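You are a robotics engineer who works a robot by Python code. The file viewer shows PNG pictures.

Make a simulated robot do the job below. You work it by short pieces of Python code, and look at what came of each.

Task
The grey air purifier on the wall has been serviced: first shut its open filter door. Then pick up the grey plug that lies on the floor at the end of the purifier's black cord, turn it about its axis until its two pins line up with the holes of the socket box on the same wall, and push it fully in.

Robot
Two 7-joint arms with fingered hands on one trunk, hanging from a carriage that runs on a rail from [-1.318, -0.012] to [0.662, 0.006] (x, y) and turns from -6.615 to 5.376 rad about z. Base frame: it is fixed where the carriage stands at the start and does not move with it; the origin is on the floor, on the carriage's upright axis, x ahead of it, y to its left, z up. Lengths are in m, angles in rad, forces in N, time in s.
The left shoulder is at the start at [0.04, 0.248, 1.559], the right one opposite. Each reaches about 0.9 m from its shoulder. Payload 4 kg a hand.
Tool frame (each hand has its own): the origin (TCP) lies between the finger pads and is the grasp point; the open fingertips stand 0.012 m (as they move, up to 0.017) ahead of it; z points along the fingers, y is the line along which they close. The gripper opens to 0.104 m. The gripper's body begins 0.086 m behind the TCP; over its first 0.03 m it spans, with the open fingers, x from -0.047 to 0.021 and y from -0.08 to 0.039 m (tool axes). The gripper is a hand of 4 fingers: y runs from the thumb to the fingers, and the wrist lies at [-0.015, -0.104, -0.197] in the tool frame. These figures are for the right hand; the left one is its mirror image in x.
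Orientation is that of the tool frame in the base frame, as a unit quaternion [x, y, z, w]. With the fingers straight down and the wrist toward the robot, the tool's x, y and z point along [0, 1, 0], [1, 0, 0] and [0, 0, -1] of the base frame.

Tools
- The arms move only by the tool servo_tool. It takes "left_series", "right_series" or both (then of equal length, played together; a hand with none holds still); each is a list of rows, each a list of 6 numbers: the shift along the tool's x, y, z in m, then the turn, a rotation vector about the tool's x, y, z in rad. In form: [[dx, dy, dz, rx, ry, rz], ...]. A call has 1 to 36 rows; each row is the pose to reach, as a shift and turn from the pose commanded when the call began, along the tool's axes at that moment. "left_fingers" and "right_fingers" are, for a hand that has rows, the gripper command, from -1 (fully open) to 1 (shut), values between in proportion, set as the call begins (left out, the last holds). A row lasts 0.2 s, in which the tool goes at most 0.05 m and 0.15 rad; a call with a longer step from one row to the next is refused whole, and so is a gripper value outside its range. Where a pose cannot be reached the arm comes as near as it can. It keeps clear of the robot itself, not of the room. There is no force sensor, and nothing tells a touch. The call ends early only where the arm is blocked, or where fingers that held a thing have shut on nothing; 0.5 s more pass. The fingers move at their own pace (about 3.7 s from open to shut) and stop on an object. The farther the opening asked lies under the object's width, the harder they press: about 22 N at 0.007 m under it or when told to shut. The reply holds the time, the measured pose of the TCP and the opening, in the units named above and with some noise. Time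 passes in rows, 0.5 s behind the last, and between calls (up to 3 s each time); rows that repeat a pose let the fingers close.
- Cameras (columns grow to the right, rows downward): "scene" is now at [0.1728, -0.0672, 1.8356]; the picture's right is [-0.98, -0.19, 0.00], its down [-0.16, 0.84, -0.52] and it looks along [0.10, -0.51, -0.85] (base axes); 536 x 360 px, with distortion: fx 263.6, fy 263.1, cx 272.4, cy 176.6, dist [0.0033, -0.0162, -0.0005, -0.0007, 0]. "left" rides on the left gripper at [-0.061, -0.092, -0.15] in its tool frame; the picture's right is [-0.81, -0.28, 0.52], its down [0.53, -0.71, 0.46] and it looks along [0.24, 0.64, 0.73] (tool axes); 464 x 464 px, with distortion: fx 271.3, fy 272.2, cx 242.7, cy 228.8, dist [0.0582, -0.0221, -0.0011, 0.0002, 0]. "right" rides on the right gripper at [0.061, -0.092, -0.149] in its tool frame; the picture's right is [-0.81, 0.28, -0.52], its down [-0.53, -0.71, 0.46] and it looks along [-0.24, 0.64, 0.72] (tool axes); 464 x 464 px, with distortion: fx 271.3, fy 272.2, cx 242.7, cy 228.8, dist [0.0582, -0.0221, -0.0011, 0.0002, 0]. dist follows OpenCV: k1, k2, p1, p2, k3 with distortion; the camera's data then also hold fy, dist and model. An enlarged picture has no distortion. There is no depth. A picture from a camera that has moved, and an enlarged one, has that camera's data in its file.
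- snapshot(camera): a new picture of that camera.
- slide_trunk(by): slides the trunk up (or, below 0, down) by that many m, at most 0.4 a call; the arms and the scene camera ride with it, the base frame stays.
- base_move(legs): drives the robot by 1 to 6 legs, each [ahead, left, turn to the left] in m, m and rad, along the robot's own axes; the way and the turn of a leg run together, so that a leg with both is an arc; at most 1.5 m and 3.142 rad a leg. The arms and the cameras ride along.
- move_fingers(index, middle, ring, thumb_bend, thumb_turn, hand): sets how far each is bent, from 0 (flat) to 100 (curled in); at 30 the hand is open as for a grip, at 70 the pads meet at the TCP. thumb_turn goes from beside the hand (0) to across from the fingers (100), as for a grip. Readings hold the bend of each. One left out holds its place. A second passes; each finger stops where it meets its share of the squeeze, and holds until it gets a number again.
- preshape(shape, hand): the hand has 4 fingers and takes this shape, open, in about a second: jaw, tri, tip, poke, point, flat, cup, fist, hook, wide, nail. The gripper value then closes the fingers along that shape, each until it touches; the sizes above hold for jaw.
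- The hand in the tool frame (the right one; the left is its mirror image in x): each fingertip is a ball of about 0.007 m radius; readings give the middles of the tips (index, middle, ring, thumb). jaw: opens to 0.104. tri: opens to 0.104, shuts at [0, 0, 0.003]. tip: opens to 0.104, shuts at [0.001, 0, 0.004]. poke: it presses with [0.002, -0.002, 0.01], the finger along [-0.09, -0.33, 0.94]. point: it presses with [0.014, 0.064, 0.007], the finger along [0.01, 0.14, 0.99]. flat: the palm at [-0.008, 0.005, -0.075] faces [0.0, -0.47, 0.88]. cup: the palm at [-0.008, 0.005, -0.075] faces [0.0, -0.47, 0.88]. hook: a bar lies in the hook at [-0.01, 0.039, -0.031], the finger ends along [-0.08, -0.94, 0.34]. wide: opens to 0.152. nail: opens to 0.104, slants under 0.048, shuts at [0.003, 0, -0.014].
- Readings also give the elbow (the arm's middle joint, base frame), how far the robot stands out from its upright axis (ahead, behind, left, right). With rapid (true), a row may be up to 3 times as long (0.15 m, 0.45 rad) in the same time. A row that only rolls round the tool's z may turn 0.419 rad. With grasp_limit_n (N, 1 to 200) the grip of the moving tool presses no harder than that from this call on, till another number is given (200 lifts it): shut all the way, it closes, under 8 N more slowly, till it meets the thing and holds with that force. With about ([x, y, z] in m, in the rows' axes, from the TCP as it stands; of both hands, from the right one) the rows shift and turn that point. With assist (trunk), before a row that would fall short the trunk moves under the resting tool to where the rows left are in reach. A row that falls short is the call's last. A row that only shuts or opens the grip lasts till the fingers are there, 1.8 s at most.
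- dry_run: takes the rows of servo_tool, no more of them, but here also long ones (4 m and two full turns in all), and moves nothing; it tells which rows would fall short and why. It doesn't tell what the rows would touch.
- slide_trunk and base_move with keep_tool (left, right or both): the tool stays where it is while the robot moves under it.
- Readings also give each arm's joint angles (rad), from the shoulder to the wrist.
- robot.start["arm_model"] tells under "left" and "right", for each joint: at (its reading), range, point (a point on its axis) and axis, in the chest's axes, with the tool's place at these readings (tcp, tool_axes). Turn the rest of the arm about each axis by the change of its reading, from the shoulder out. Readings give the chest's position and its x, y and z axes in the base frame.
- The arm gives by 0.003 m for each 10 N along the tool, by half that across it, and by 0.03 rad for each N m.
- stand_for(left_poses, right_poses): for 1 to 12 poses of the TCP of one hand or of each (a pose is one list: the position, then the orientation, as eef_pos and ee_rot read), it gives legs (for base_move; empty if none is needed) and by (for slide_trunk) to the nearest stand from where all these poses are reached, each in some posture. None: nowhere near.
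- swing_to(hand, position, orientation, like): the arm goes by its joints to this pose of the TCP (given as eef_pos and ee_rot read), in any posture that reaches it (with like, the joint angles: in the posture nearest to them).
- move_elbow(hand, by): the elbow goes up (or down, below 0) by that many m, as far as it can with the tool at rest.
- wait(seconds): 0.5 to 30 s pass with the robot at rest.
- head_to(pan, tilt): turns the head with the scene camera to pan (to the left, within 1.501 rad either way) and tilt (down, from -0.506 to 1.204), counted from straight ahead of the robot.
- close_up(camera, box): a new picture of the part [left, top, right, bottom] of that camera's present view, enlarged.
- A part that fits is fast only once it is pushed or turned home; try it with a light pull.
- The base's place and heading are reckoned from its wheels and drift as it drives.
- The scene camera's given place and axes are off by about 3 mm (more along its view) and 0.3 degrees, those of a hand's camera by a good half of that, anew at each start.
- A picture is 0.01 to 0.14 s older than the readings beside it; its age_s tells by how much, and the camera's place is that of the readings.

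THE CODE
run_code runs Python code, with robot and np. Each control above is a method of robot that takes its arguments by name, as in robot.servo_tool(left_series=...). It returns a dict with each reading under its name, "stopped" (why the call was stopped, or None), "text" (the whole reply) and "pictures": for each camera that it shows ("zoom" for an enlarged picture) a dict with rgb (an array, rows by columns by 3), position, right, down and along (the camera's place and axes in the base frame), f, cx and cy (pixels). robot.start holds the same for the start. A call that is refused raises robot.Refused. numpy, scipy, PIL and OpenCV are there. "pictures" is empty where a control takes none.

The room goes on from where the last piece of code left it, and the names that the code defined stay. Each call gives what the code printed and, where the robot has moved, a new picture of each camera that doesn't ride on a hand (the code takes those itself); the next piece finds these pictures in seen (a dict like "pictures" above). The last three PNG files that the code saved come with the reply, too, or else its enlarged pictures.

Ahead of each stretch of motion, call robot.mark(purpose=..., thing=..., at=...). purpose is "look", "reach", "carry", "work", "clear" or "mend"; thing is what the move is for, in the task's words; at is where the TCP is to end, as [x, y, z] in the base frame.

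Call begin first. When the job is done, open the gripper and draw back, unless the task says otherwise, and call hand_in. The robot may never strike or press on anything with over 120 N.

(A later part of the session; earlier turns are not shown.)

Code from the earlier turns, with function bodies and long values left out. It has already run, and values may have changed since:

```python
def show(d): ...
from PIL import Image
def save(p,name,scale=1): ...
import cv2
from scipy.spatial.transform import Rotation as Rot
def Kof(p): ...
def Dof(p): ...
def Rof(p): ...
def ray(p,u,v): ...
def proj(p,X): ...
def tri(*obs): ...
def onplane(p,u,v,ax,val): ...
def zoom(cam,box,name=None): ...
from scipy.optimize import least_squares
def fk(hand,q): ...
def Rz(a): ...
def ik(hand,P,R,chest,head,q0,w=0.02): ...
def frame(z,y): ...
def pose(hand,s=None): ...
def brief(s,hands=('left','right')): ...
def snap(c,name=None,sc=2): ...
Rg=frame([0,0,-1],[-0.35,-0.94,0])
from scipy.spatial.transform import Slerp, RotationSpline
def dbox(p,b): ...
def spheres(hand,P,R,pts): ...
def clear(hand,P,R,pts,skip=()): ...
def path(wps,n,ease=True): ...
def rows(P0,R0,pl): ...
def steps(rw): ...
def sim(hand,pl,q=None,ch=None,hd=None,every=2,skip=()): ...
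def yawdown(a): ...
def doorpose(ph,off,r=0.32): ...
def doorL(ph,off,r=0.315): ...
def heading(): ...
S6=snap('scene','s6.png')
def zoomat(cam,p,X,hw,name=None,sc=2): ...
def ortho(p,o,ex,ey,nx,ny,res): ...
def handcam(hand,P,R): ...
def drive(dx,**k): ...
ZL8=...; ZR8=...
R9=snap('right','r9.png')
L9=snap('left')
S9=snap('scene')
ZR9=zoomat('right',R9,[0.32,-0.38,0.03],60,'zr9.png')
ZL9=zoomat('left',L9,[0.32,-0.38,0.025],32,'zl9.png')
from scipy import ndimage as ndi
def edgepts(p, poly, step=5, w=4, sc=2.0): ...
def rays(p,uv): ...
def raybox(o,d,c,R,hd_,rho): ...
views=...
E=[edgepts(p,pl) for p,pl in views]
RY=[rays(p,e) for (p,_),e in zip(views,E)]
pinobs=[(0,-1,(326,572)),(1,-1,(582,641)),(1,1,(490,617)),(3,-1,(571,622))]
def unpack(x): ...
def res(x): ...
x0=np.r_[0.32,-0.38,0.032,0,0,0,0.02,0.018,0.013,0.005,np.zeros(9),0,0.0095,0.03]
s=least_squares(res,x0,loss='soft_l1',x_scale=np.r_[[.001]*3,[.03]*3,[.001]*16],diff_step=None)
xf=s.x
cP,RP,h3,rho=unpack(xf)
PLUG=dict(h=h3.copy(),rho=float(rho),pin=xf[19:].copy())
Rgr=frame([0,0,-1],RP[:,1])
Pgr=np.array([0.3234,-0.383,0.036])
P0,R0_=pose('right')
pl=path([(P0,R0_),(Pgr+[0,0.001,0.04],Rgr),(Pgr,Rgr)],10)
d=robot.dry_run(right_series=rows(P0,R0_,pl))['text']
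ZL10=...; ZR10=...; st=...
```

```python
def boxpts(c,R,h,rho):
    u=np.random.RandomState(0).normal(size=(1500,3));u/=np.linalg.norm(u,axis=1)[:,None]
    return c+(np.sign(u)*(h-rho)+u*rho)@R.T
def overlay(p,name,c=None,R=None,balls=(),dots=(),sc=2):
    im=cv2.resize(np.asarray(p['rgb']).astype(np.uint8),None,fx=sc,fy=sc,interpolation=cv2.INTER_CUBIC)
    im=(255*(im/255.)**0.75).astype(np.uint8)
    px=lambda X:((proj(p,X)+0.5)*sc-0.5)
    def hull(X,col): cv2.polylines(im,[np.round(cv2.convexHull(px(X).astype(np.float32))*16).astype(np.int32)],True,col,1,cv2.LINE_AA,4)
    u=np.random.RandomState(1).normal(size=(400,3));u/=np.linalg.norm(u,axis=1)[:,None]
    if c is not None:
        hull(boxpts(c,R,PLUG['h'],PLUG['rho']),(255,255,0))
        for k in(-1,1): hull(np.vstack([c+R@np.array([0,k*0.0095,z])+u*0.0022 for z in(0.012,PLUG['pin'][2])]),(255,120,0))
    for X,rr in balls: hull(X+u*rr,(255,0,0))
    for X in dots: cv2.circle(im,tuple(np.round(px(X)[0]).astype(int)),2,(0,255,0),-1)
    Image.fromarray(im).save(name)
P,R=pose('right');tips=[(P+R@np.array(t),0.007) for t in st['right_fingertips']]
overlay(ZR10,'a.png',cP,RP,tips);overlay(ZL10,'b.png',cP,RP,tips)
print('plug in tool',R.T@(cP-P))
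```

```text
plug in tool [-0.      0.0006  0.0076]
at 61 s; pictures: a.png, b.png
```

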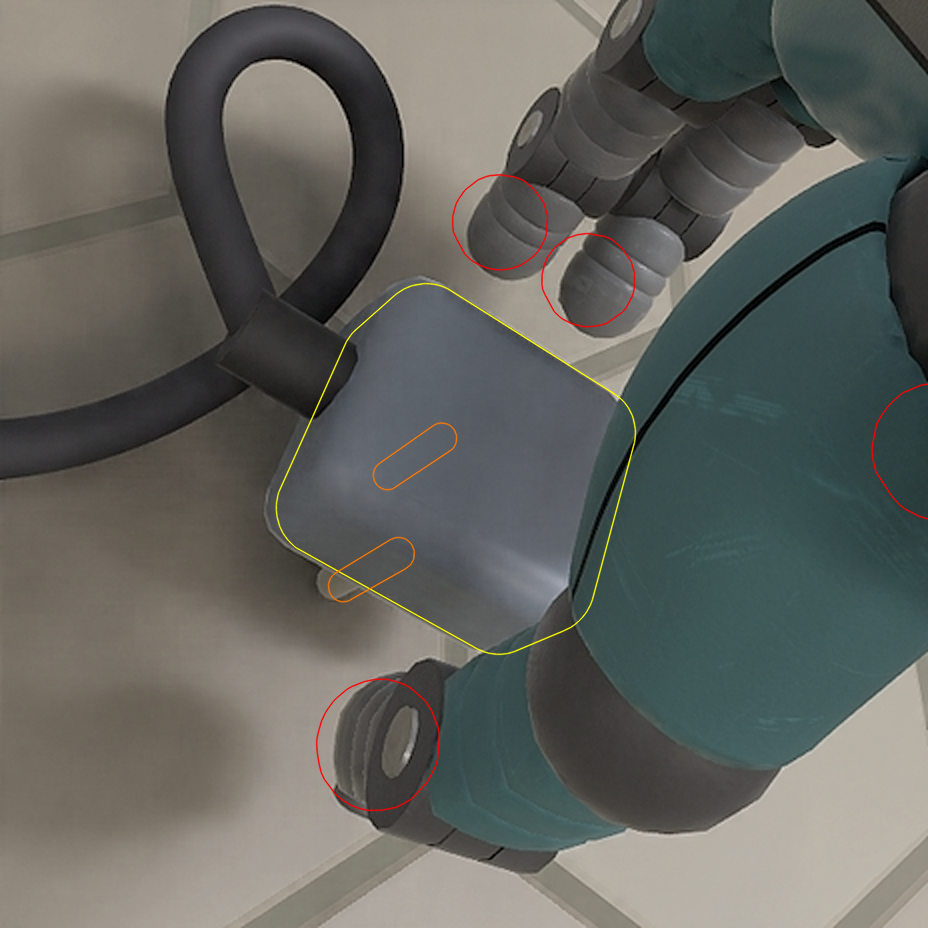

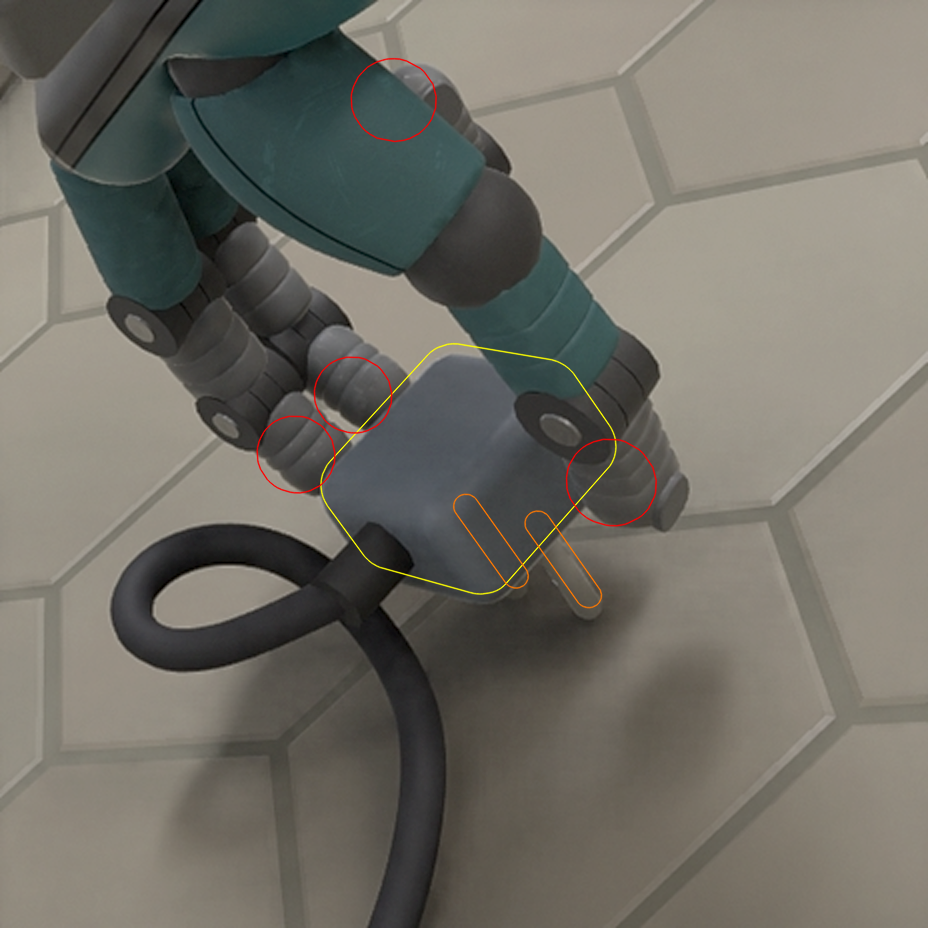

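```python
st=robot.servo_tool(right_series=[[0.0032,0.0003,0.0025,0,0,0]])
st=robot.servo_tool(right_series=[[0,0,0,0,0,0]],right_fingers=1);brief(st,('right',));print(st['right_fingertips'])
R11=snap('right');L11=snap('left')
ZR11=zoomat('right',R11,cP,75,'zr11.png');ZL11=zoomat('left',L11,cP,40,'zl11.png')
st11=st
```

```text
stopped None t 66.1 base [0.4224, -0.0034, -0.767] chest [0.4232, 0.0033, 0.8803] out [0.359, 0.094, 0.453, 0.409]
right [0.3236, -0.3833, 0.0327] [0.984, -0.176, -0.001, 0.0] gap 0.0282 q [0.159, 0.368, -1.583, 0.681, -0.136, -0.904, 2.81] elbow [0.255, -0.3016, 0.5682] bend [60.0, 60.0, 99.0, 57.0, 100.0]
[[0.0083, 0.0205, 0.0041], [-0.0092, 0.0214, 0.0044], [-0.0247, -0.0068, -0.0612], [0.0003, -0.0243, 0.0029]]
at 67 s; pictures: scene, zr11.png, zl11.png
```

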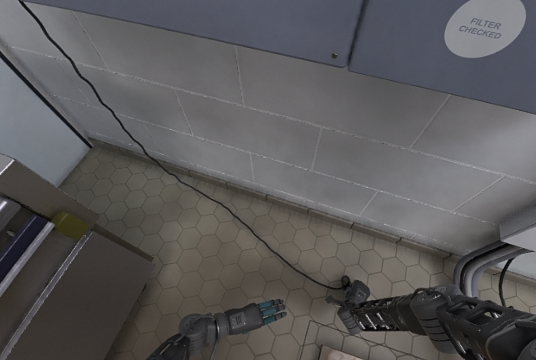

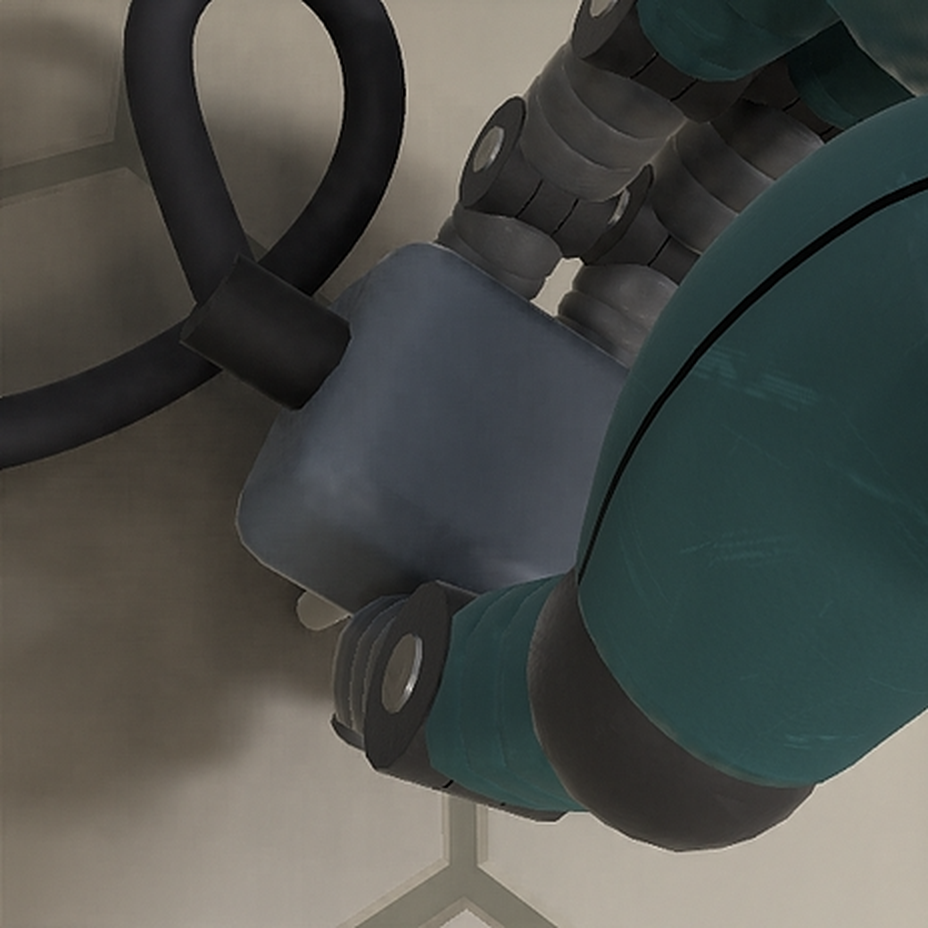

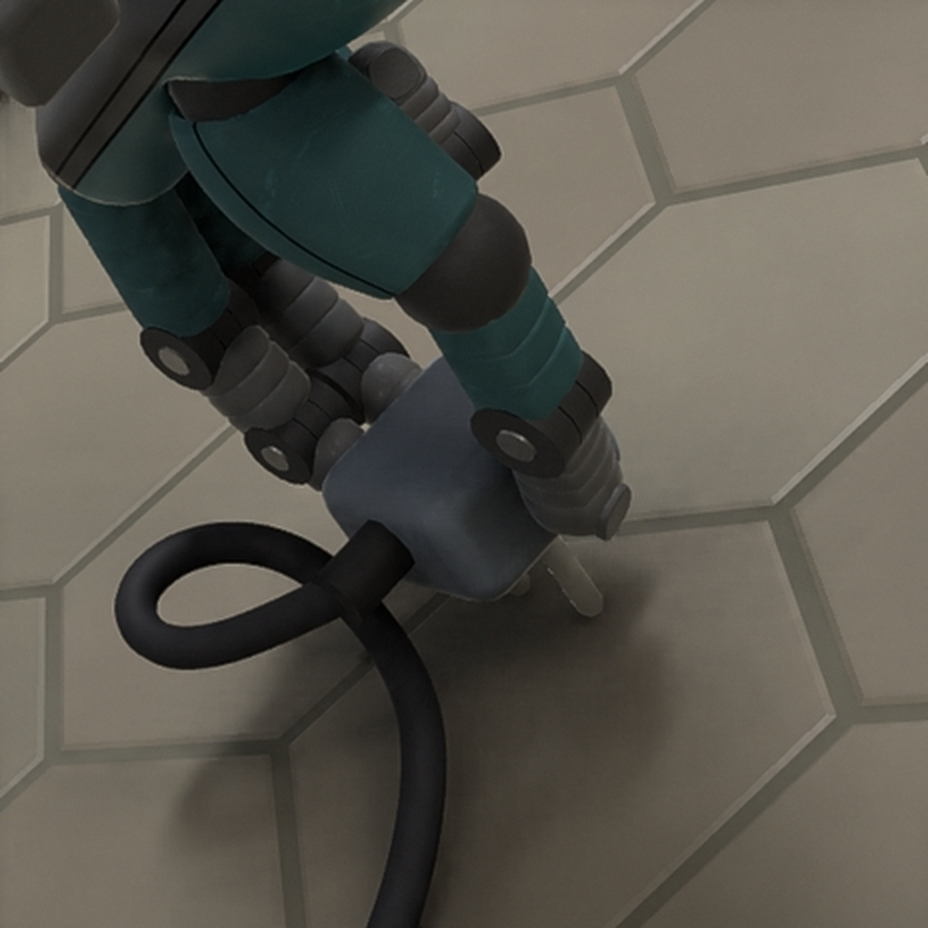

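```python
c6=np.array([(150,287),(195,328),(240,365),(285,398),(330,428),(370,452),(410,490)])/2
c9=np.array([(20,0),(50,38),(80,75),(112,112),(150,158),(190,186),(228,209),(270,250),(305,277),(338,288)],float)
t=np.linspace(0,len(c9)-1,300);c9d=np.c_[np.interp(t,range(len(c9)),c9[:,0]),np.interp(t,range(len(c9)),c9[:,1])]
pts=[]
for u in c6:
    b=min((tri((S6,*u),(S9,*v)) for v in c9d),key=lambda r:r[1][0]);pts.append(b[0]);print(b)
pts.append([0.36,-0.40,0.005]);print('length',np.linalg.norm(np.diff(np.array(pts),axis=0),axis=1).sum())
Pins=np.array([-0.272,-0.60,1.272]);Ri=frame([0,-1,0],[1,0,0])
robot.mark(purpose='carry',thing='grey plug',at=Pins.tolist())
P0,R0_=pose('right')
pl=[(P0+[0,0,z],R0_) for z in(0.006,0.016,0.035,0.06,0.09,0.115,0.13)]
st=robot.servo_tool(right_series=rows(P0,R0_,pl));brief(st,('right',));print(st['right_fingertips'])
P,R=pose('right');cc=P+R@[0,0,0.012]
R12=snap('right');L12=snap('left')
ZR12=zoomat('right',R12,cc,75,'zr12.png');ZL12=zoomat('left',L12,cc,40,'zl12.png');st12=st
```

```text
(array([ 1.3212, -0.5727,  0.7918]), [0.0001, 0.0001])
(array([ 1.2919, -0.5656,  0.6309]), [0.0, 0.0])
(array([ 1.2794, -0.5731,  0.4163]), [0.0004, 0.0004])
(array([ 1.2624, -0.5913,  0.1547]), [0.0006, 0.0006])
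(array([ 1.0954, -0.5657,  0.0787]), [0.0, 0.0])
(array([ 0.9378, -0.5459,  0.0337]), [0.0003, 0.0003])
(array([ 0.761 , -0.4838, -0.0234]), [0.0002, 0.0002])
length 1.5984665934639837
stopped None t 68.9 base [0.4224, -0.0034, -0.767] chest [0.4235, 0.0033, 0.8803] out [0.359, 0.094, 0.454, 0.535]
right [0.3266, -0.3856, 0.165] [0.984, -0.176, -0.001, 0.0] gap 0.0279 q [0.223, 0.822, -1.606, 1.538, -0.066, -1.304, 2.73] elbow [0.1716, -0.3984, 0.6408] bend [60.0, 60.0, 100.0, 57.0, 100.0]
[[0.0083, 0.0205, 0.0041], [-0.0092, 0.0214, 0.0044], [-0.0246, -0.0053, -0.0642], [0.0003, -0.0243, 0.0029]]
at 70 s; pictures: scene, zr12.png, zl12.png
```

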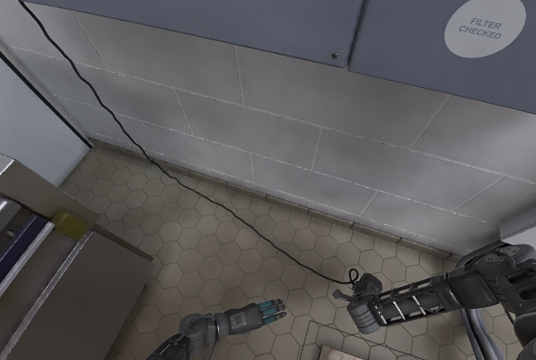

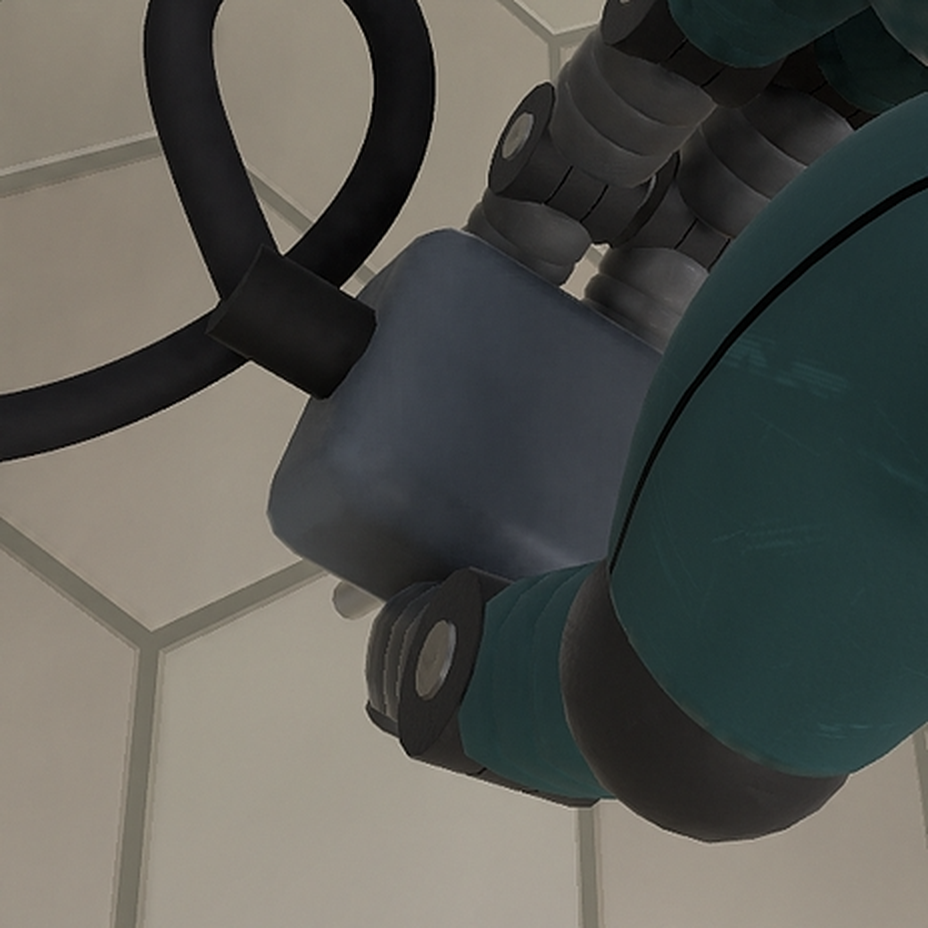

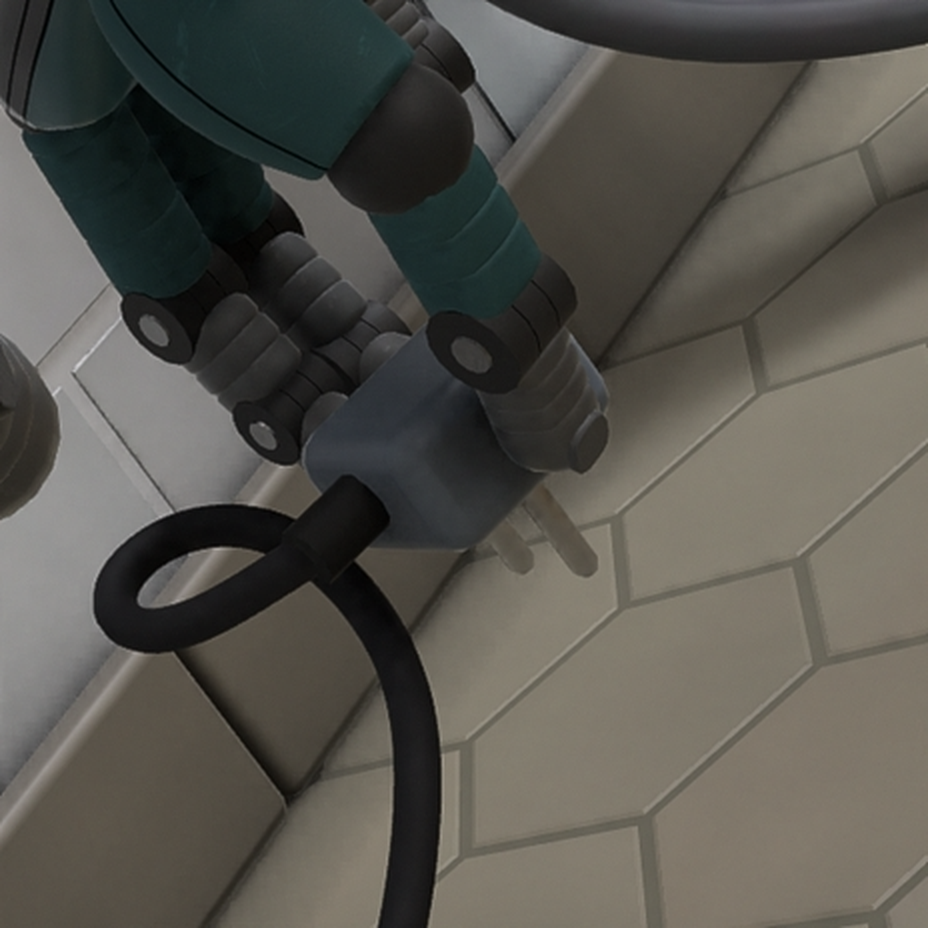

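```python
st=robot.slide_trunk(by=0.4);brief(st,('right',))
if st['stopped'] is None:
    st=robot.slide_trunk(by=0.3);brief(st)
P0,R0_=pose('right');ch=np.array(st['chest position'])
Prd=np.array([ch[0]+0.27,-0.45,1.272])
sl=Slerp([0,1],Rot.from_matrix([R0_,Ri]))
plR=path([(P0,R0_),(Prd,Ri)],22);print(steps(rows(P0,R0_,plR)));q=sim('right',plR,hd=heading(),skip=('door',))
sim('right',path([(Prd+[-0.96,0,0],Ri),(Pins,Ri)],5),q=q,ch=ch+[-0.96,0,0],hd=heading(),skip=('door',))
print(robot.dry_run(right_series=rows(P0,R0_,plR))['text'])
```

```text
stopped None t 76.9 base [0.4224, -0.0034, -0.767] chest [0.4229, 0.0036, 1.2802] out [0.358, 0.094, 0.453, 0.535]
right [0.3256, -0.3835, 0.563] [0.984, -0.176, -0.002, 0.0] gap 0.0279 q [0.225, 0.819, -1.611, 1.534, -0.065, -1.302, 2.731] elbow [0.1668, -0.3969, 1.0434] bend [60.0, 60.0, 100.0, 57.0, 100.0]
stopped None t 81.1 base [0.4224, -0.0034, -0.767] chest [0.4244, 0.0033, 1.5785] out [0.359, 0.094, 0.454, 0.535]
left [0.5935, -0.1859, 0.9487] [0.86, -0.431, -0.123, 0.244] gap 0.0972 q [0.382, 0.506, -1.433, 1.248, -0.703, 0.672, 0.927] elbow [0.8024, 0.1681, 1.3042] bend [31.0, 30.0, 30.0, 34.0, 97.0]
right [0.3266, -0.3844, 0.862] [0.984, -0.176, -0.002, 0.0] gap 0.0279 q [0.223, 0.822, -1.606, 1.538, -0.066, -1.304, 2.73] elbow [0.1696, -0.3956, 1.3449] bend [60.0, 60.0, 100.0, 57.0, 100.0]
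(np.float64(0.0273), np.float64(0.1137))
1 [ 0.347 -0.388  0.885] [ 0.27  0.8  -1.62  1.59 -0.07 -1.45  2.62] err 0.0 0.0 elb [ 0.181 -0.4    1.338] wr [ 0.377 -0.272  1.074] (np.float64(0.087), 'upper', 'purifier')
3 [ 0.384 -0.395  0.926] [ 0.35  0.74 -1.67  1.65 -0.1  -1.67  2.42] err 0.0 0.0 elb [ 0.207 -0.405  1.334] wr [ 0.421 -0.255  1.097] (np.float64(0.082), 'upper', 'purifier')
5 [ 0.42  -0.401  0.966] [ 0.44  0.68 -1.72  1.68 -0.14 -1.86  2.22] err 0.0 0.0 elb [ 0.236 -0.41   1.331] wr [ 0.459 -0.24   1.116] (np.float64(0.077), 'upper', 'purifier')
7 [ 0.456 -0.408  1.006] [ 0.54  0.62 -1.79  1.71 -0.18 -2.    2.  ] err 0.0 0.0 elb [ 0.269 -0.417  1.333] wr [ 0.49  -0.227  1.134] (np.float64(0.07), 'upper', 'purifier')
9 [ 0.492 -0.414  1.047] [ 0.35  0.58 -1.52  1.72 -0.56 -2.01  1.54] err 0.0 0.0 elb [ 0.247 -0.384  1.309] wr [ 0.516 -0.218  1.152] (np.float64(0.089), 'fing', 'purifier')
11 [ 0.529 -0.42   1.087] [ 0.38  0.55 -1.51  1.74 -0.71 -2.01  1.25] err 0.0 0.0 elb [ 0.261 -0.384  1.308] wr [ 0.536 -0.213  1.169] (np.float64(0.089), 'fing', 'purifier')
13 [ 0.565 -0.427  1.128] [ 0.49  0.54 -1.58  1.78 -0.77 -2.    1.01] err 0.0 0.0 elb [ 0.283 -0.4    1.318] wr [ 0.552 -0.212  1.189] (np.float64(0.087), 'upper', 'purifier')
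15 [ 0.601 -0.433  1.168] [ 0.6   0.54 -1.65  1.82 -0.8  -1.95  0.78] err 0.0 0.0 elb [ 0.302 -0.418  1.334] wr [ 0.565 -0.217  1.211] (np.float64(0.069), 'upper', 'purifier')
17 [ 0.637 -0.44   1.208] [ 0.71  0.55 -1.71  1.87 -0.8  -1.87  0.57] err 0.0 0.0 elb [ 0.317 -0.437  1.354] wr [ 0.575 -0.227  1.237] (np.float64(0.05), 'upper', 'purifier')
19 [ 0.674 -0.446  1.249] [ 0.83  0.57 -1.74  1.93 -0.76 -1.76  0.37] err 0.0 0.0 elb [ 0.328 -0.457  1.379] wr [ 0.584 -0.242  1.267] (np.float64(0.03), 'upper', 'purifier')
21 [ 0.694 -0.45   1.272] [ 0.9   0.59 -1.76  1.96 -0.73 -1.69  0.26] err 0.0 0.0 elb [ 0.333 -0.468  1.396] wr [ 0.59  -0.253  1.287] (np.float64(0.019), 'upper', 'purifier')
1 [-0.268 -0.51   1.272] [ 0.94  0.69 -1.74  1.93 -0.69 -1.55  0.32] err 0.0 0.0 elb [-0.652 -0.485  1.416] wr [-0.373 -0.313  1.287] (np.float64(0.092), 'fing', 'socket')
3 [-0.271 -0.57   1.272] [ 0.98  0.78 -1.72  1.86 -0.67 -1.41  0.39] err 0.0 0.0 elb [-0.671 -0.496  1.434] wr [-0.375 -0.373  1.287] (np.float64(0.032), 'fing', 'socket')
4 [-0.272 -0.6    1.272] [ 1.    0.81 -1.71  1.82 -0.66 -1.34  0.42] err 0.0 0.0 elb [-0.678 -0.499  1.442] wr [-0.376 -0.403  1.287] (np.float64(0.002), 'fing', 'socket')
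every row is in reach
right fingertips at the last pose, as now bent (base frame): [[0.714, -0.453, 1.267], [0.714, -0.453, 1.284], [0.689, -0.383, 1.3], [0.669, -0.452, 1.276]]
at 82 s; pictures: scene
```

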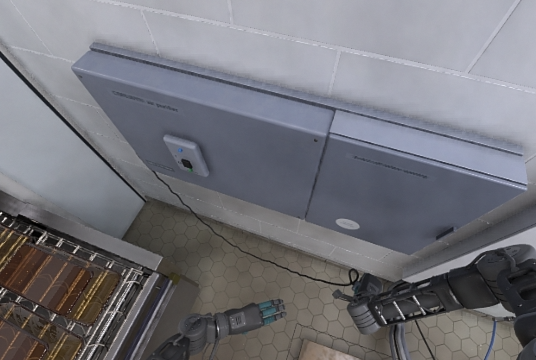

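```python
qn=np.array(st['right_joint angles'])
for j3 in (-1.2,-0.8,-0.4,0.0,0.4):
    q,e,er,pts=ik('right',P0,R0_,ch,heading(),np.array([-0.3,0.4,j3,1.54,-0.5,-1.1,2.2]));print(j3,q.round(2),pts[3])
q,e,er,pts=ik('right',P0,R0_,ch,heading(),np.array([-0.3,0.4,-0.4,1.54,-0.5,-1.1,2.2]))
sim('right',plR,q=q,hd=heading(),skip=('door',),every=3)
print('drive first');sim('right',[(P+[-0.45,0,0],R) for P,R in plR],ch=ch+[-0.45,0,0],hd=heading(),skip=('door',),every=3)
```

```text
-1.2 [-0.28  0.69 -0.88  1.53 -0.36 -1.23  2.37] [ 0.1113 -0.3026  1.3187]
-0.8 [-0.4   0.59 -0.67  1.53 -0.46 -1.18  2.24] [ 0.1037 -0.2628  1.3117]
-0.4 [-0.49  0.48 -0.5   1.53 -0.55 -1.12  2.12] [ 0.1038 -0.2236  1.3058]
0.0 [-0.54  0.37 -0.35  1.53 -0.63 -1.05  2.01] [ 0.1106 -0.1873  1.3013]
0.4 [-0.58  0.25 -0.23  1.53 -0.7  -0.98  1.91] [ 0.1229 -0.1541  1.2979]
2 [ 0.366 -0.391  0.905] [-0.43  0.46 -0.58  1.62 -0.68 -1.33  1.94] err 0.0 0.0 elb [ 0.119 -0.227  1.297] wr [ 0.4   -0.263  1.086] (np.float64(0.096), 'fing', 'purifier')
5 [ 0.42  -0.401  0.966] [-0.32  0.43 -0.71  1.68 -0.86 -1.55  1.66] err 0.0 0.0 elb [ 0.148 -0.238  1.283] wr [ 0.459 -0.24   1.116] (np.float64(0.093), 'fing', 'purifier')
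8 [ 0.474 -0.411  1.027] [-0.19  0.41 -0.84  1.71 -1.02 -1.66  1.34] err 0.0 0.0 elb [ 0.178 -0.254  1.274] wr [ 0.504 -0.222  1.143] (np.float64(0.089), 'fing', 'purifier')
11 [ 0.529 -0.42   1.087] [-0.07  0.41 -0.96  1.74 -1.15 -1.69  1.  ] err 0.0 0.0 elb [ 0.204 -0.277  1.27 ] wr [ 0.536 -0.213  1.169] (np.float64(0.089), 'fing', 'purifier')
14 [ 0.583 -0.43   1.148] [ 0.05  0.43 -1.05  1.8  -1.21 -1.63  0.66] err 0.0 0.0 elb [ 0.226 -0.304  1.274] wr [ 0.559 -0.214  1.2  ] (np.float64(0.091), 'fing', 'purifier')
17 [ 0.637 -0.44   1.208] [ 0.17  0.47 -1.11  1.87 -1.19 -1.5   0.32] err 0.0 0.0 elb [ 0.243 -0.337  1.284] wr [ 0.575 -0.227  1.237] (np.float64(0.093), 'fing', 'purifier')
20 [ 0.687 -0.449  1.264] [ 0.3   0.52 -1.14  1.95 -1.08 -1.35  0.01] err 0.0 0.0 elb [ 0.258 -0.371  1.3  ] wr [ 0.588 -0.249  1.28 ] (np.float64(0.095), 'fing', 'purifier')
21 [ 0.694 -0.45   1.272] [ 0.32  0.53 -1.14  1.96 -1.06 -1.32 -0.03] err 0.0 0.0 elb [ 0.26  -0.376  1.303] wr [ 0.59  -0.253  1.287] (np.float64(0.095), 'fing', 'purifier')
drive first
2 [-0.084 -0.391  0.905] [ 0.31  0.77 -1.64  1.62 -0.08 -1.57  2.52] err 0.0 0.0 elb [-0.257 -0.402  1.336] wr [-0.05  -0.263  1.086] (np.float64(0.142), 'upper', 'socket')
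5 [-0.03  -0.401  0.966] [ 0.44  0.68 -1.72  1.68 -0.14 -1.86  2.22] err 0.0 0.0 elb [-0.214 -0.41   1.331] wr [ 0.009 -0.24   1.116] (np.float64(0.134), 'upper', 'socket')
8 [ 0.024 -0.411  1.027] [ 0.4   0.61 -1.6   1.71 -0.41 -2.01  1.74] err 0.0 0.0 elb [-0.2   -0.395  1.317] wr [ 0.054 -0.222  1.143] (np.float64(0.142), 'fing', 'purifier')
11 [ 0.079 -0.42   1.087] [ 0.38  0.55 -1.51  1.74 -0.71 -2.01  1.25] err 0.0 0.0 elb [-0.189 -0.384  1.308] wr [ 0.086 -0.213  1.169] (np.float64(0.105), 'fing', 'purifier')
14 [ 0.133 -0.43   1.148] [ 0.54  0.54 -1.62  1.8  -0.78 -1.98  0.89] err 0.0 0.0 elb [-0.157 -0.409  1.326] wr [ 0.109 -0.214  1.2  ] (np.float64(0.091), 'fing', 'purifier')
17 [ 0.187 -0.44   1.208] [ 0.71  0.55 -1.71  1.87 -0.8  -1.87  0.57] err 0.0 0.0 elb [-0.133 -0.437  1.354] wr [ 0.125 -0.227  1.237] (np.float64(0.093), 'fing', 'purifier')
20 [ 0.237 -0.449  1.264] [ 0.87  0.58 -1.75  1.95 -0.74 -1.71  0.29] err 0.0 0.0 elb [-0.119 -0.464  1.39 ] wr [ 0.138 -0.249  1.28 ] (np.float64(0.08), 'upper', 'duct')
21 [ 0.244 -0.45   1.272] [ 0.9   0.59 -1.76  1.96 -0.73 -1.69  0.26] err 0.0 0.0 elb [-0.117 -0.468  1.396] wr [ 0.14  -0.253  1.287] (np.float64(0.076), 'upper', 'duct')
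at 82 s; pictures: none, as the robot has not moved
```

```python
def minclear(hand,pl,skip=('door',)):
    q=np.array(st[hand+'_joint angles']);o=[]
    for P,R in pl:
        q,e,er,pts=ik(hand,P,R,np.array(st['chest position']),heading(),q);o.append(clear(hand,P,R,pts,skip))
    return min(o)
robot.mark(purpose='carry',thing='grey plug',at=Pins.tolist())
st=robot.move_elbow(hand='right',by=-0.035);brief(st,('right',))
P0,R0_=pose('right');plR=path([(P0,R0_),(Prd,Ri)],22);mc=minclear('right',plR);print(mc)
d=robot.dry_run(right_series=rows(P0,R0_,plR))['text'];print(d)
if mc[0]>0.06 and d.startswith('every'):
    st=robot.servo_tool(right_series=rows(P0,R0_,plR));brief(st,('right',));print(st['right_fingertips'])
    P,R=pose('right');cc=P+R@[0,0,0.012];st13=st
    R13=snap('right','r13.png');S13=snap('scene')
    ZR13=zoomat('right',R13,cc,75,'zr13.png');ZS13=zoomat('scene',S13,cc,40,'zs13.png')
```

```text
stopped None t 83.7 base [0.4224, -0.0034, -0.767] chest [0.4243, 0.0031, 1.5788] out [0.359, 0.138, 0.454, 0.487]
right [0.3262, -0.3839, 0.8645] [0.984, -0.176, -0.003, -0.002] gap 0.0279 q [-0.435, 0.559, -0.609, 1.539, -0.485, -1.157, 2.192] elbow [0.1011, -0.2481, 1.3118] bend [60.0, 60.0, 100.0, 57.0, 100.0]
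(np.float64(0.087), 'upper', 'purifier')
every row is in reach
right fingertips at the last pose, as now bent (base frame): [[0.714, -0.452, 1.265], [0.714, -0.452, 1.282], [0.689, -0.382, 1.298], [0.669, -0.451, 1.274]]
stopped None t 88.9 base [0.4224, -0.0034, -0.767] chest [0.4243, 0.0033, 1.5783] out [0.539, 0.094, 0.454, 0.468]
right [0.6924, -0.4466, 1.2722] [0.499, 0.499, -0.499, 0.502] gap 0.0277 q [0.421, 0.564, -1.255, 1.962, -1.009, -1.401, 0.019] elbow [0.2697, -0.3981, 1.3159] bend [60.0, 60.0, 100.0, 56.0, 100.0]
[[0.0076, 0.0198, 0.0038], [-0.0092, 0.0202, 0.0034], [-0.0252, -0.0038, -0.0665], [0.0006, -0.0244, 0.003]]
at 90 s; pictures: scene, r13.png, zr13.png, zs13.png
```

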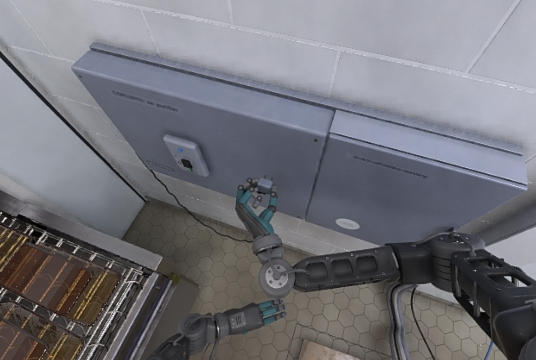

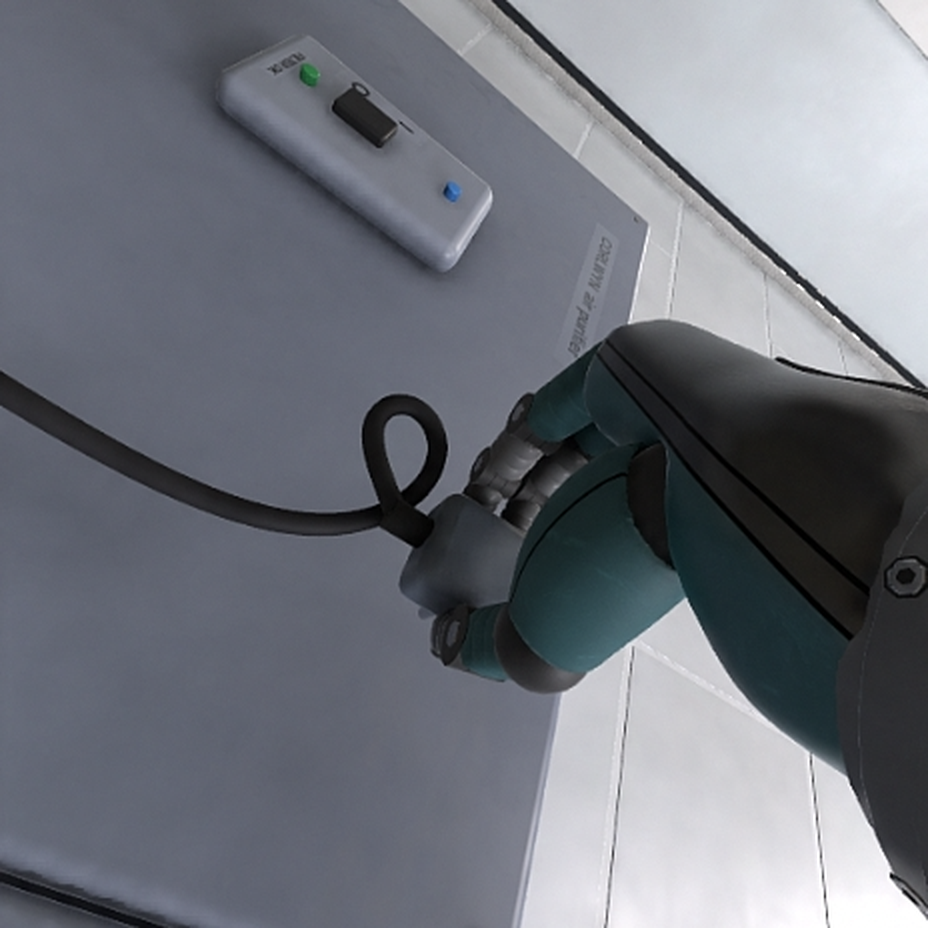

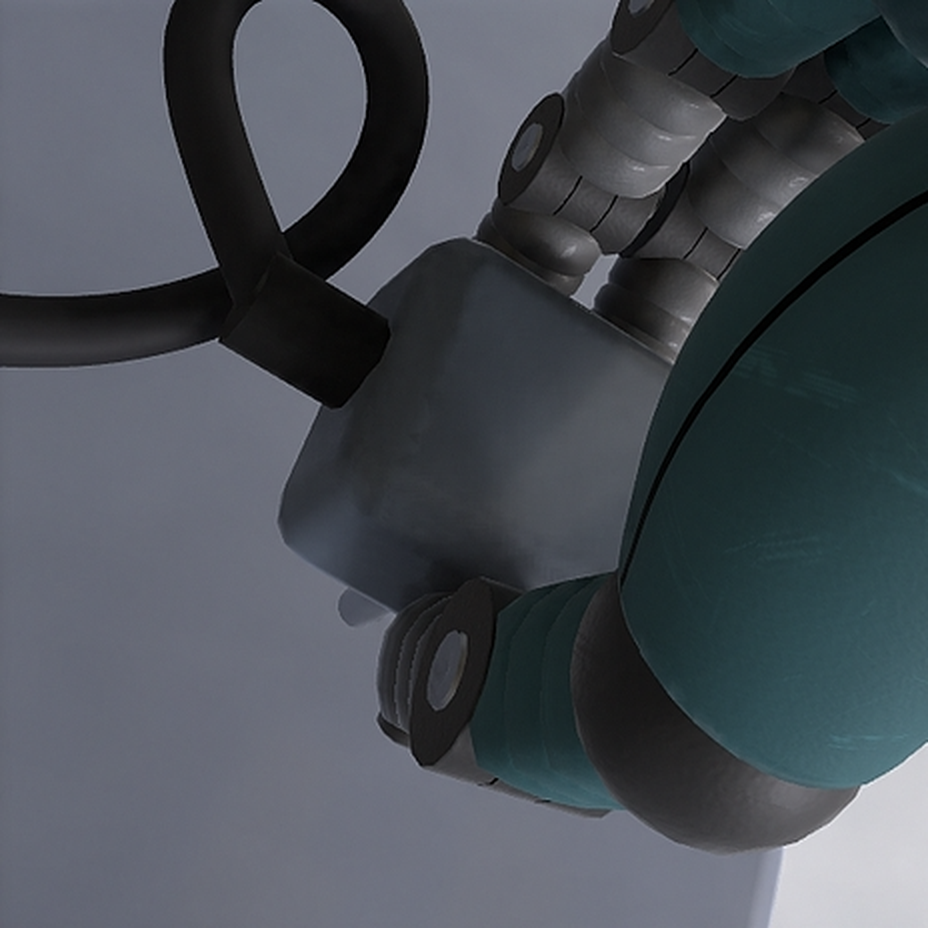

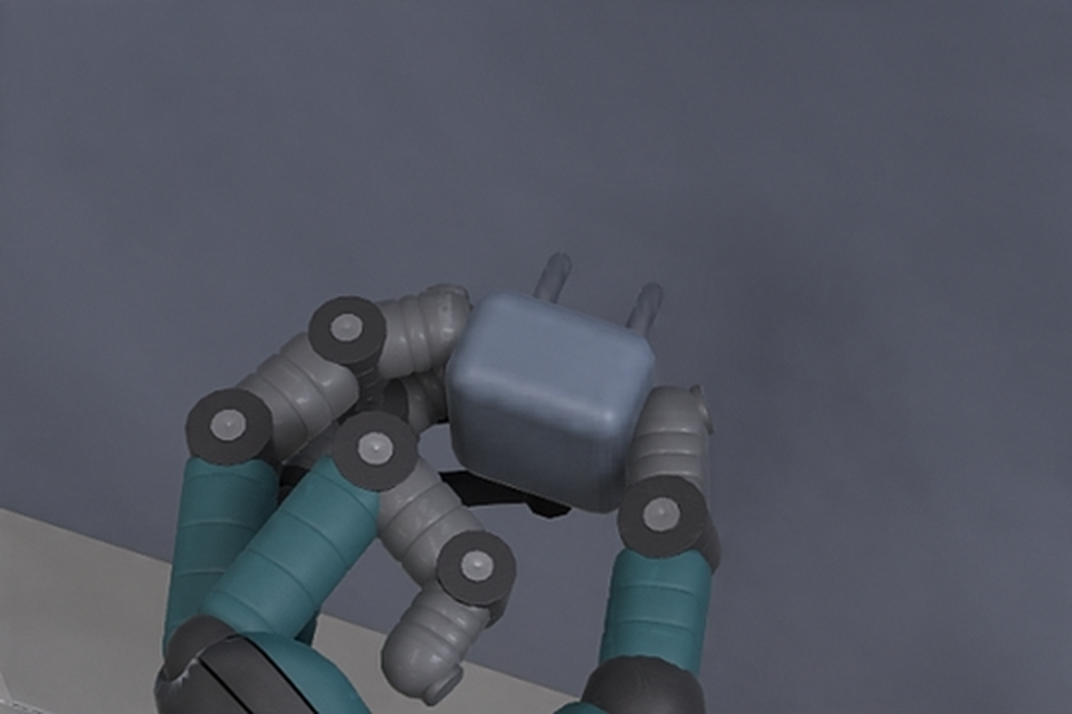

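```python
st=drive(-0.96);brief(st);print(st['right_fingertips']);st14=st
P,R=pose('right');cc=P+R@[0,0,0.012];So=np.array([-0.272,-0.62,1.272])
R14=snap('right','r14.png');S14=snap('scene')
ZR14p=zoomat('right',R14,cc,60);ZS14p=zoomat('scene',S14,cc,30)
ZR14=zoomat('right',R14,So,75,'zr14.png');ZS14=zoomat('scene',S14,So,42,'zs14.png')
```

```text
stopped None t 96.9 base [-0.5429, -0.006, -0.748] chest [-0.5425, -0.0052, 1.5787] out [0.539, 0.094, 0.454, 0.468]
left [-0.3703, -0.1925, 0.9491] [0.865, -0.422, -0.119, 0.245] gap 0.0972 q [0.384, 0.508, -1.433, 1.251, -0.705, 0.668, 0.93] elbow [-0.1707, 0.1677, 1.3051] bend [31.0, 30.0, 30.0, 34.0, 97.0]
right [-0.2661, -0.4522, 1.2714] [0.496, 0.503, -0.493, 0.507] gap 0.0281 q [0.419, 0.564, -1.255, 1.962, -1.012, -1.401, 0.023] elbow [-0.6895, -0.4086, 1.3161] bend [60.0, 60.0, 100.0, 56.0, 100.0]
[[0.0076, 0.0198, 0.0038], [-0.0086, 0.0204, 0.0029], [-0.0252, -0.0038, -0.0665], [-0.0014, -0.0254, 0.003]]
at 98 s; pictures: scene, r14.png, zr14.png, zs14.png
```

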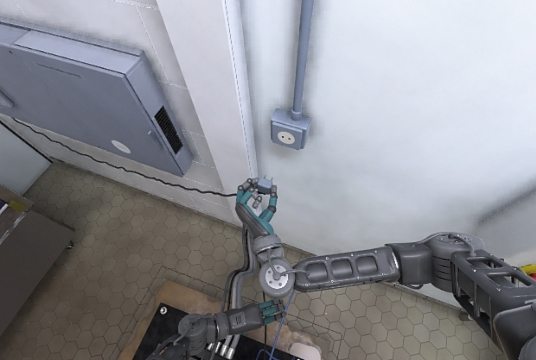

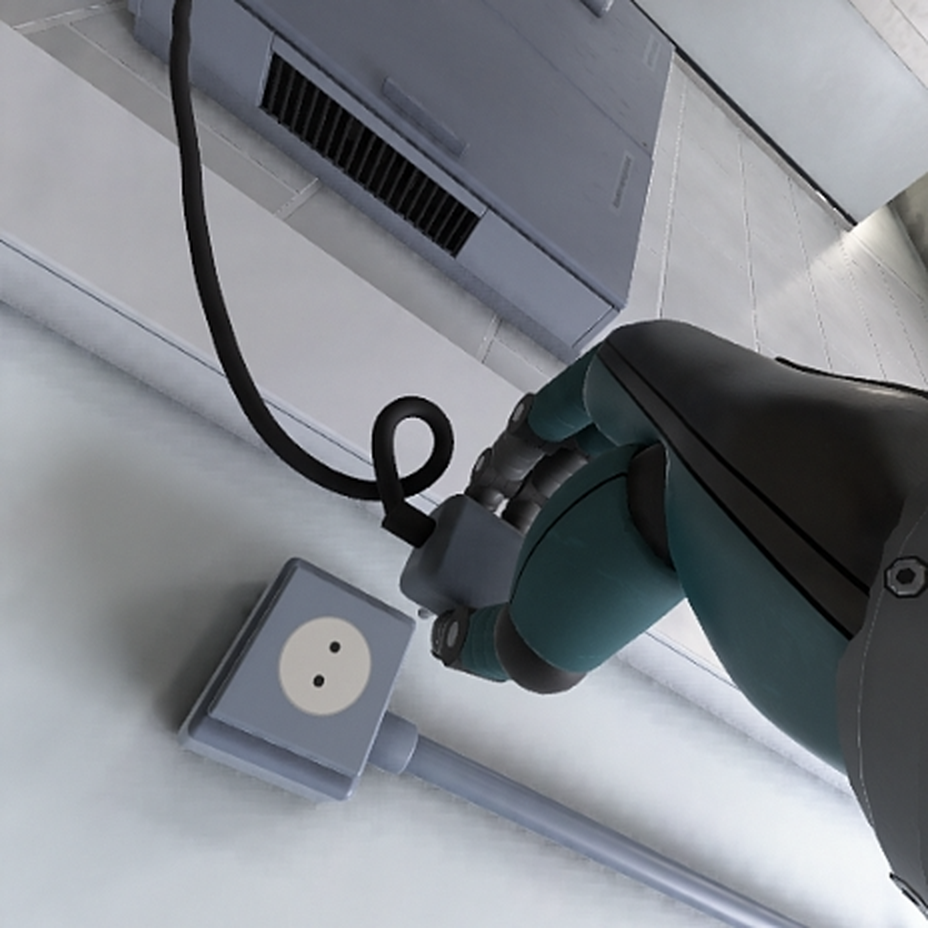

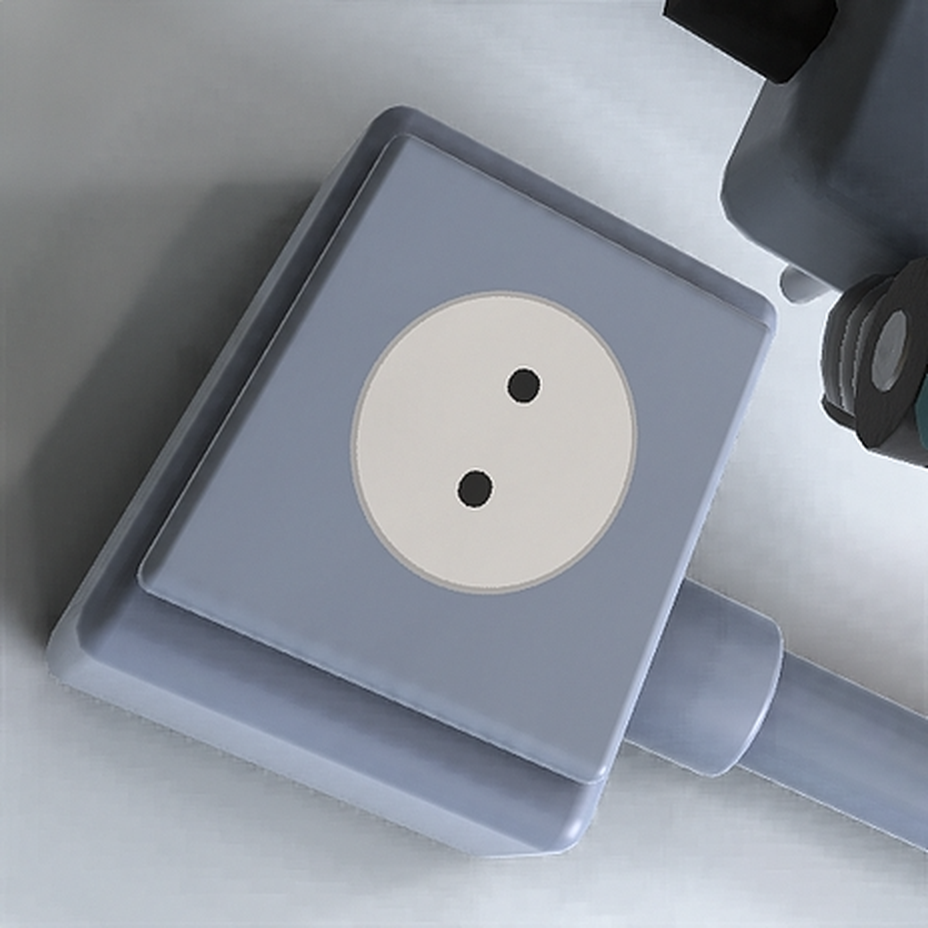

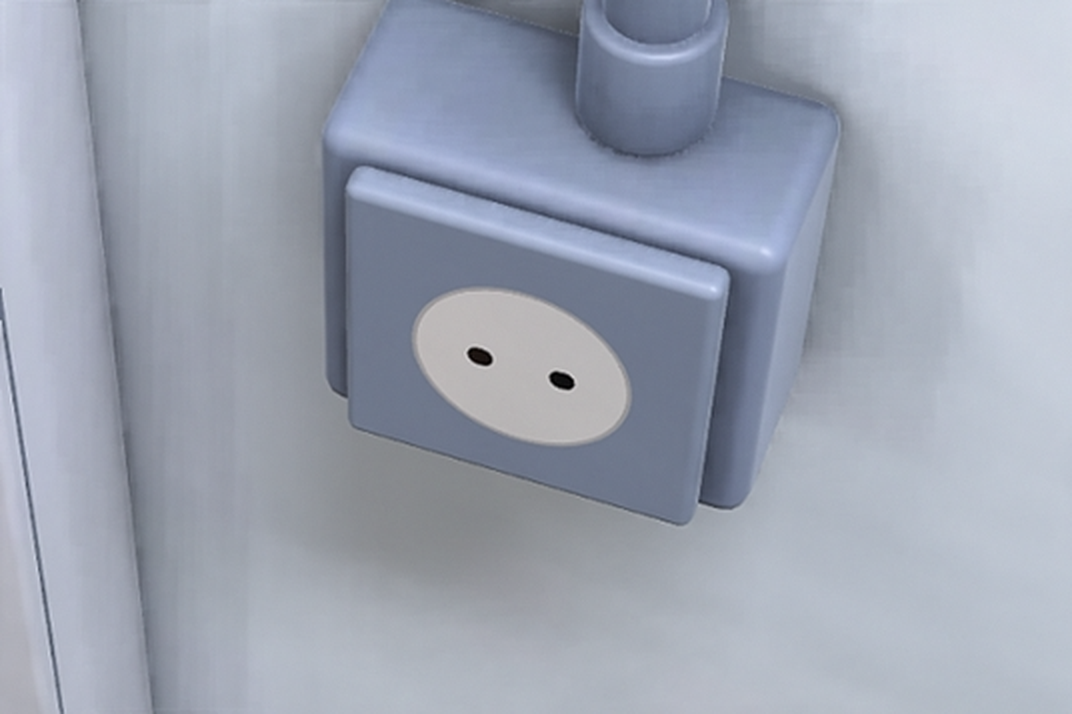

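```python
def blob(p,uv,rad=14,sc=2):
    g=np.asarray(p['rgb']).astype(float).mean(2);c=(np.array(uv,float)+.5)/sc-.5
    for _ in range(3):
        yy,xx=np.mgrid[:g.shape[0],:g.shape[1]];m=np.hypot(xx-c[0],yy-c[1])<rad
        hi=np.percentile(g[m],85);lo=np.percentile(g[m],3);w=np.clip((hi-g)/(hi-lo),0,1)*m;w[w<0.2]=0
        c=np.array([(w*xx).sum(),(w*yy).sum()])/w.sum()
    return c
hR=[blob(ZR14,(523,385)),blob(ZR14,(475,488))];hS=[blob(ZS14,(480,356),11),blob(ZS14,(562,381),11)]
Hs=[tri((ZR14,*a),(ZS14,*b)) for a,b in zip(hR,hS)];print(Hs,Hs[0][0]-Hs[1][0])
def disc(p,uv):
    im=np.asarray(p['rgb']).astype(float);d=ndi.gaussian_filter(im[...,0]-im[...,2],0.7);k=4
    d=cv2.resize(d,None,fx=k,fy=k,interpolation=cv2.INTER_CUBIC);lab,_=ndi.label(d>-10)
    m=ndi.binary_fill_holes(lab==lab[int(uv[1]*k),int(uv[0]*k)])
    c=max(cv2.findContours(m.astype(np.uint8),cv2.RETR_EXTERNAL,cv2.CHAIN_APPROX_NONE)[0],key=len)[:,0]
    return ((c+.5)/k-.5)[::12]
dR=disc(ZR14,(hR[0]+hR[1])/2);dS=disc(ZS14,(hS[0]+hS[1])/2)
Hc=(Hs[0][0]+Hs[1][0])/2
def fitdisc(p,pts,Hc):
    o,d=rays(p,pts)
    def f(x):
        Rr=Ri@Rot.from_rotvec([x[0],x[1],0]).as_matrix();n=Rr[:,2]
        X=o+d*(((Hc-o)@n)/(d@n))[:,None];l=(X-Hc)@Rr
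        return (np.hypot(l[:,0]-x[2],l[:,1]-x[3])-x[4])*1e3
    s=least_squares(f,[0,0,0,0,0.025],loss='soft_l1',f_scale=0.1);return np.degrees(s.x[:2]),s.x[2:],s.fun.std()
print('disc R',fitdisc(ZR14,dR,Hc));print('disc S',fitdisc(ZS14,dS,Hc))
# wall direction from the purifier's top front edge and from the plate's edges
for p,seg in((ZS14,[(370,433),(665,522)]),(ZR14,[(375,155),(145,562)]),(ZR14,[(760,385),(690,575)]),(ZR14,[(360,137),(58,625)])):
    e=edgepts(p,[seg],step=4,w=3);o,d=rays(p,e);n=np.linalg.svd(d)[2][-1];t=np.cross(n,[0,0,1]);print('edge yaw',np.degrees(np.arctan(t[1]/t[0])),n,(d@n).std())
overlay(ZR14p,'a.png');overlay(ZS14p,'b.png')
```

```text
[(array([-0.2592, -0.6136,  1.2741]), [0.002, 0.002]), (array([-0.278 , -0.6139,  1.2741]), [0.002, 0.002])] [0.0188 0.0003 0.    ]
disc R (array([-0.4321,  0.0494]), array([-0.0001,  0.0021,  0.0252]), np.float64(0.03368733084743017))
disc S (array([-0.6107, -0.1361]), array([-0.0008, -0.002 ,  0.025 ]), np.float64(0.05199945318719959))
edge yaw 0.978393215160127 [ 0.0139 -0.8143  0.5802] 6.243509677554016e-05
edge yaw -1.7317050039649857 [-0.0021 -0.0693 -0.9976] 9.723108787542909e-05
edge yaw 3.407886950841893 [ 0.0187 -0.3141 -0.9492] 0.0005363035758266549
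edge yaw 33.121106287003784 [-0.0288  0.0441  0.9986] 0.000895115201141717
at 98 s; pictures: a.png, b.png
```

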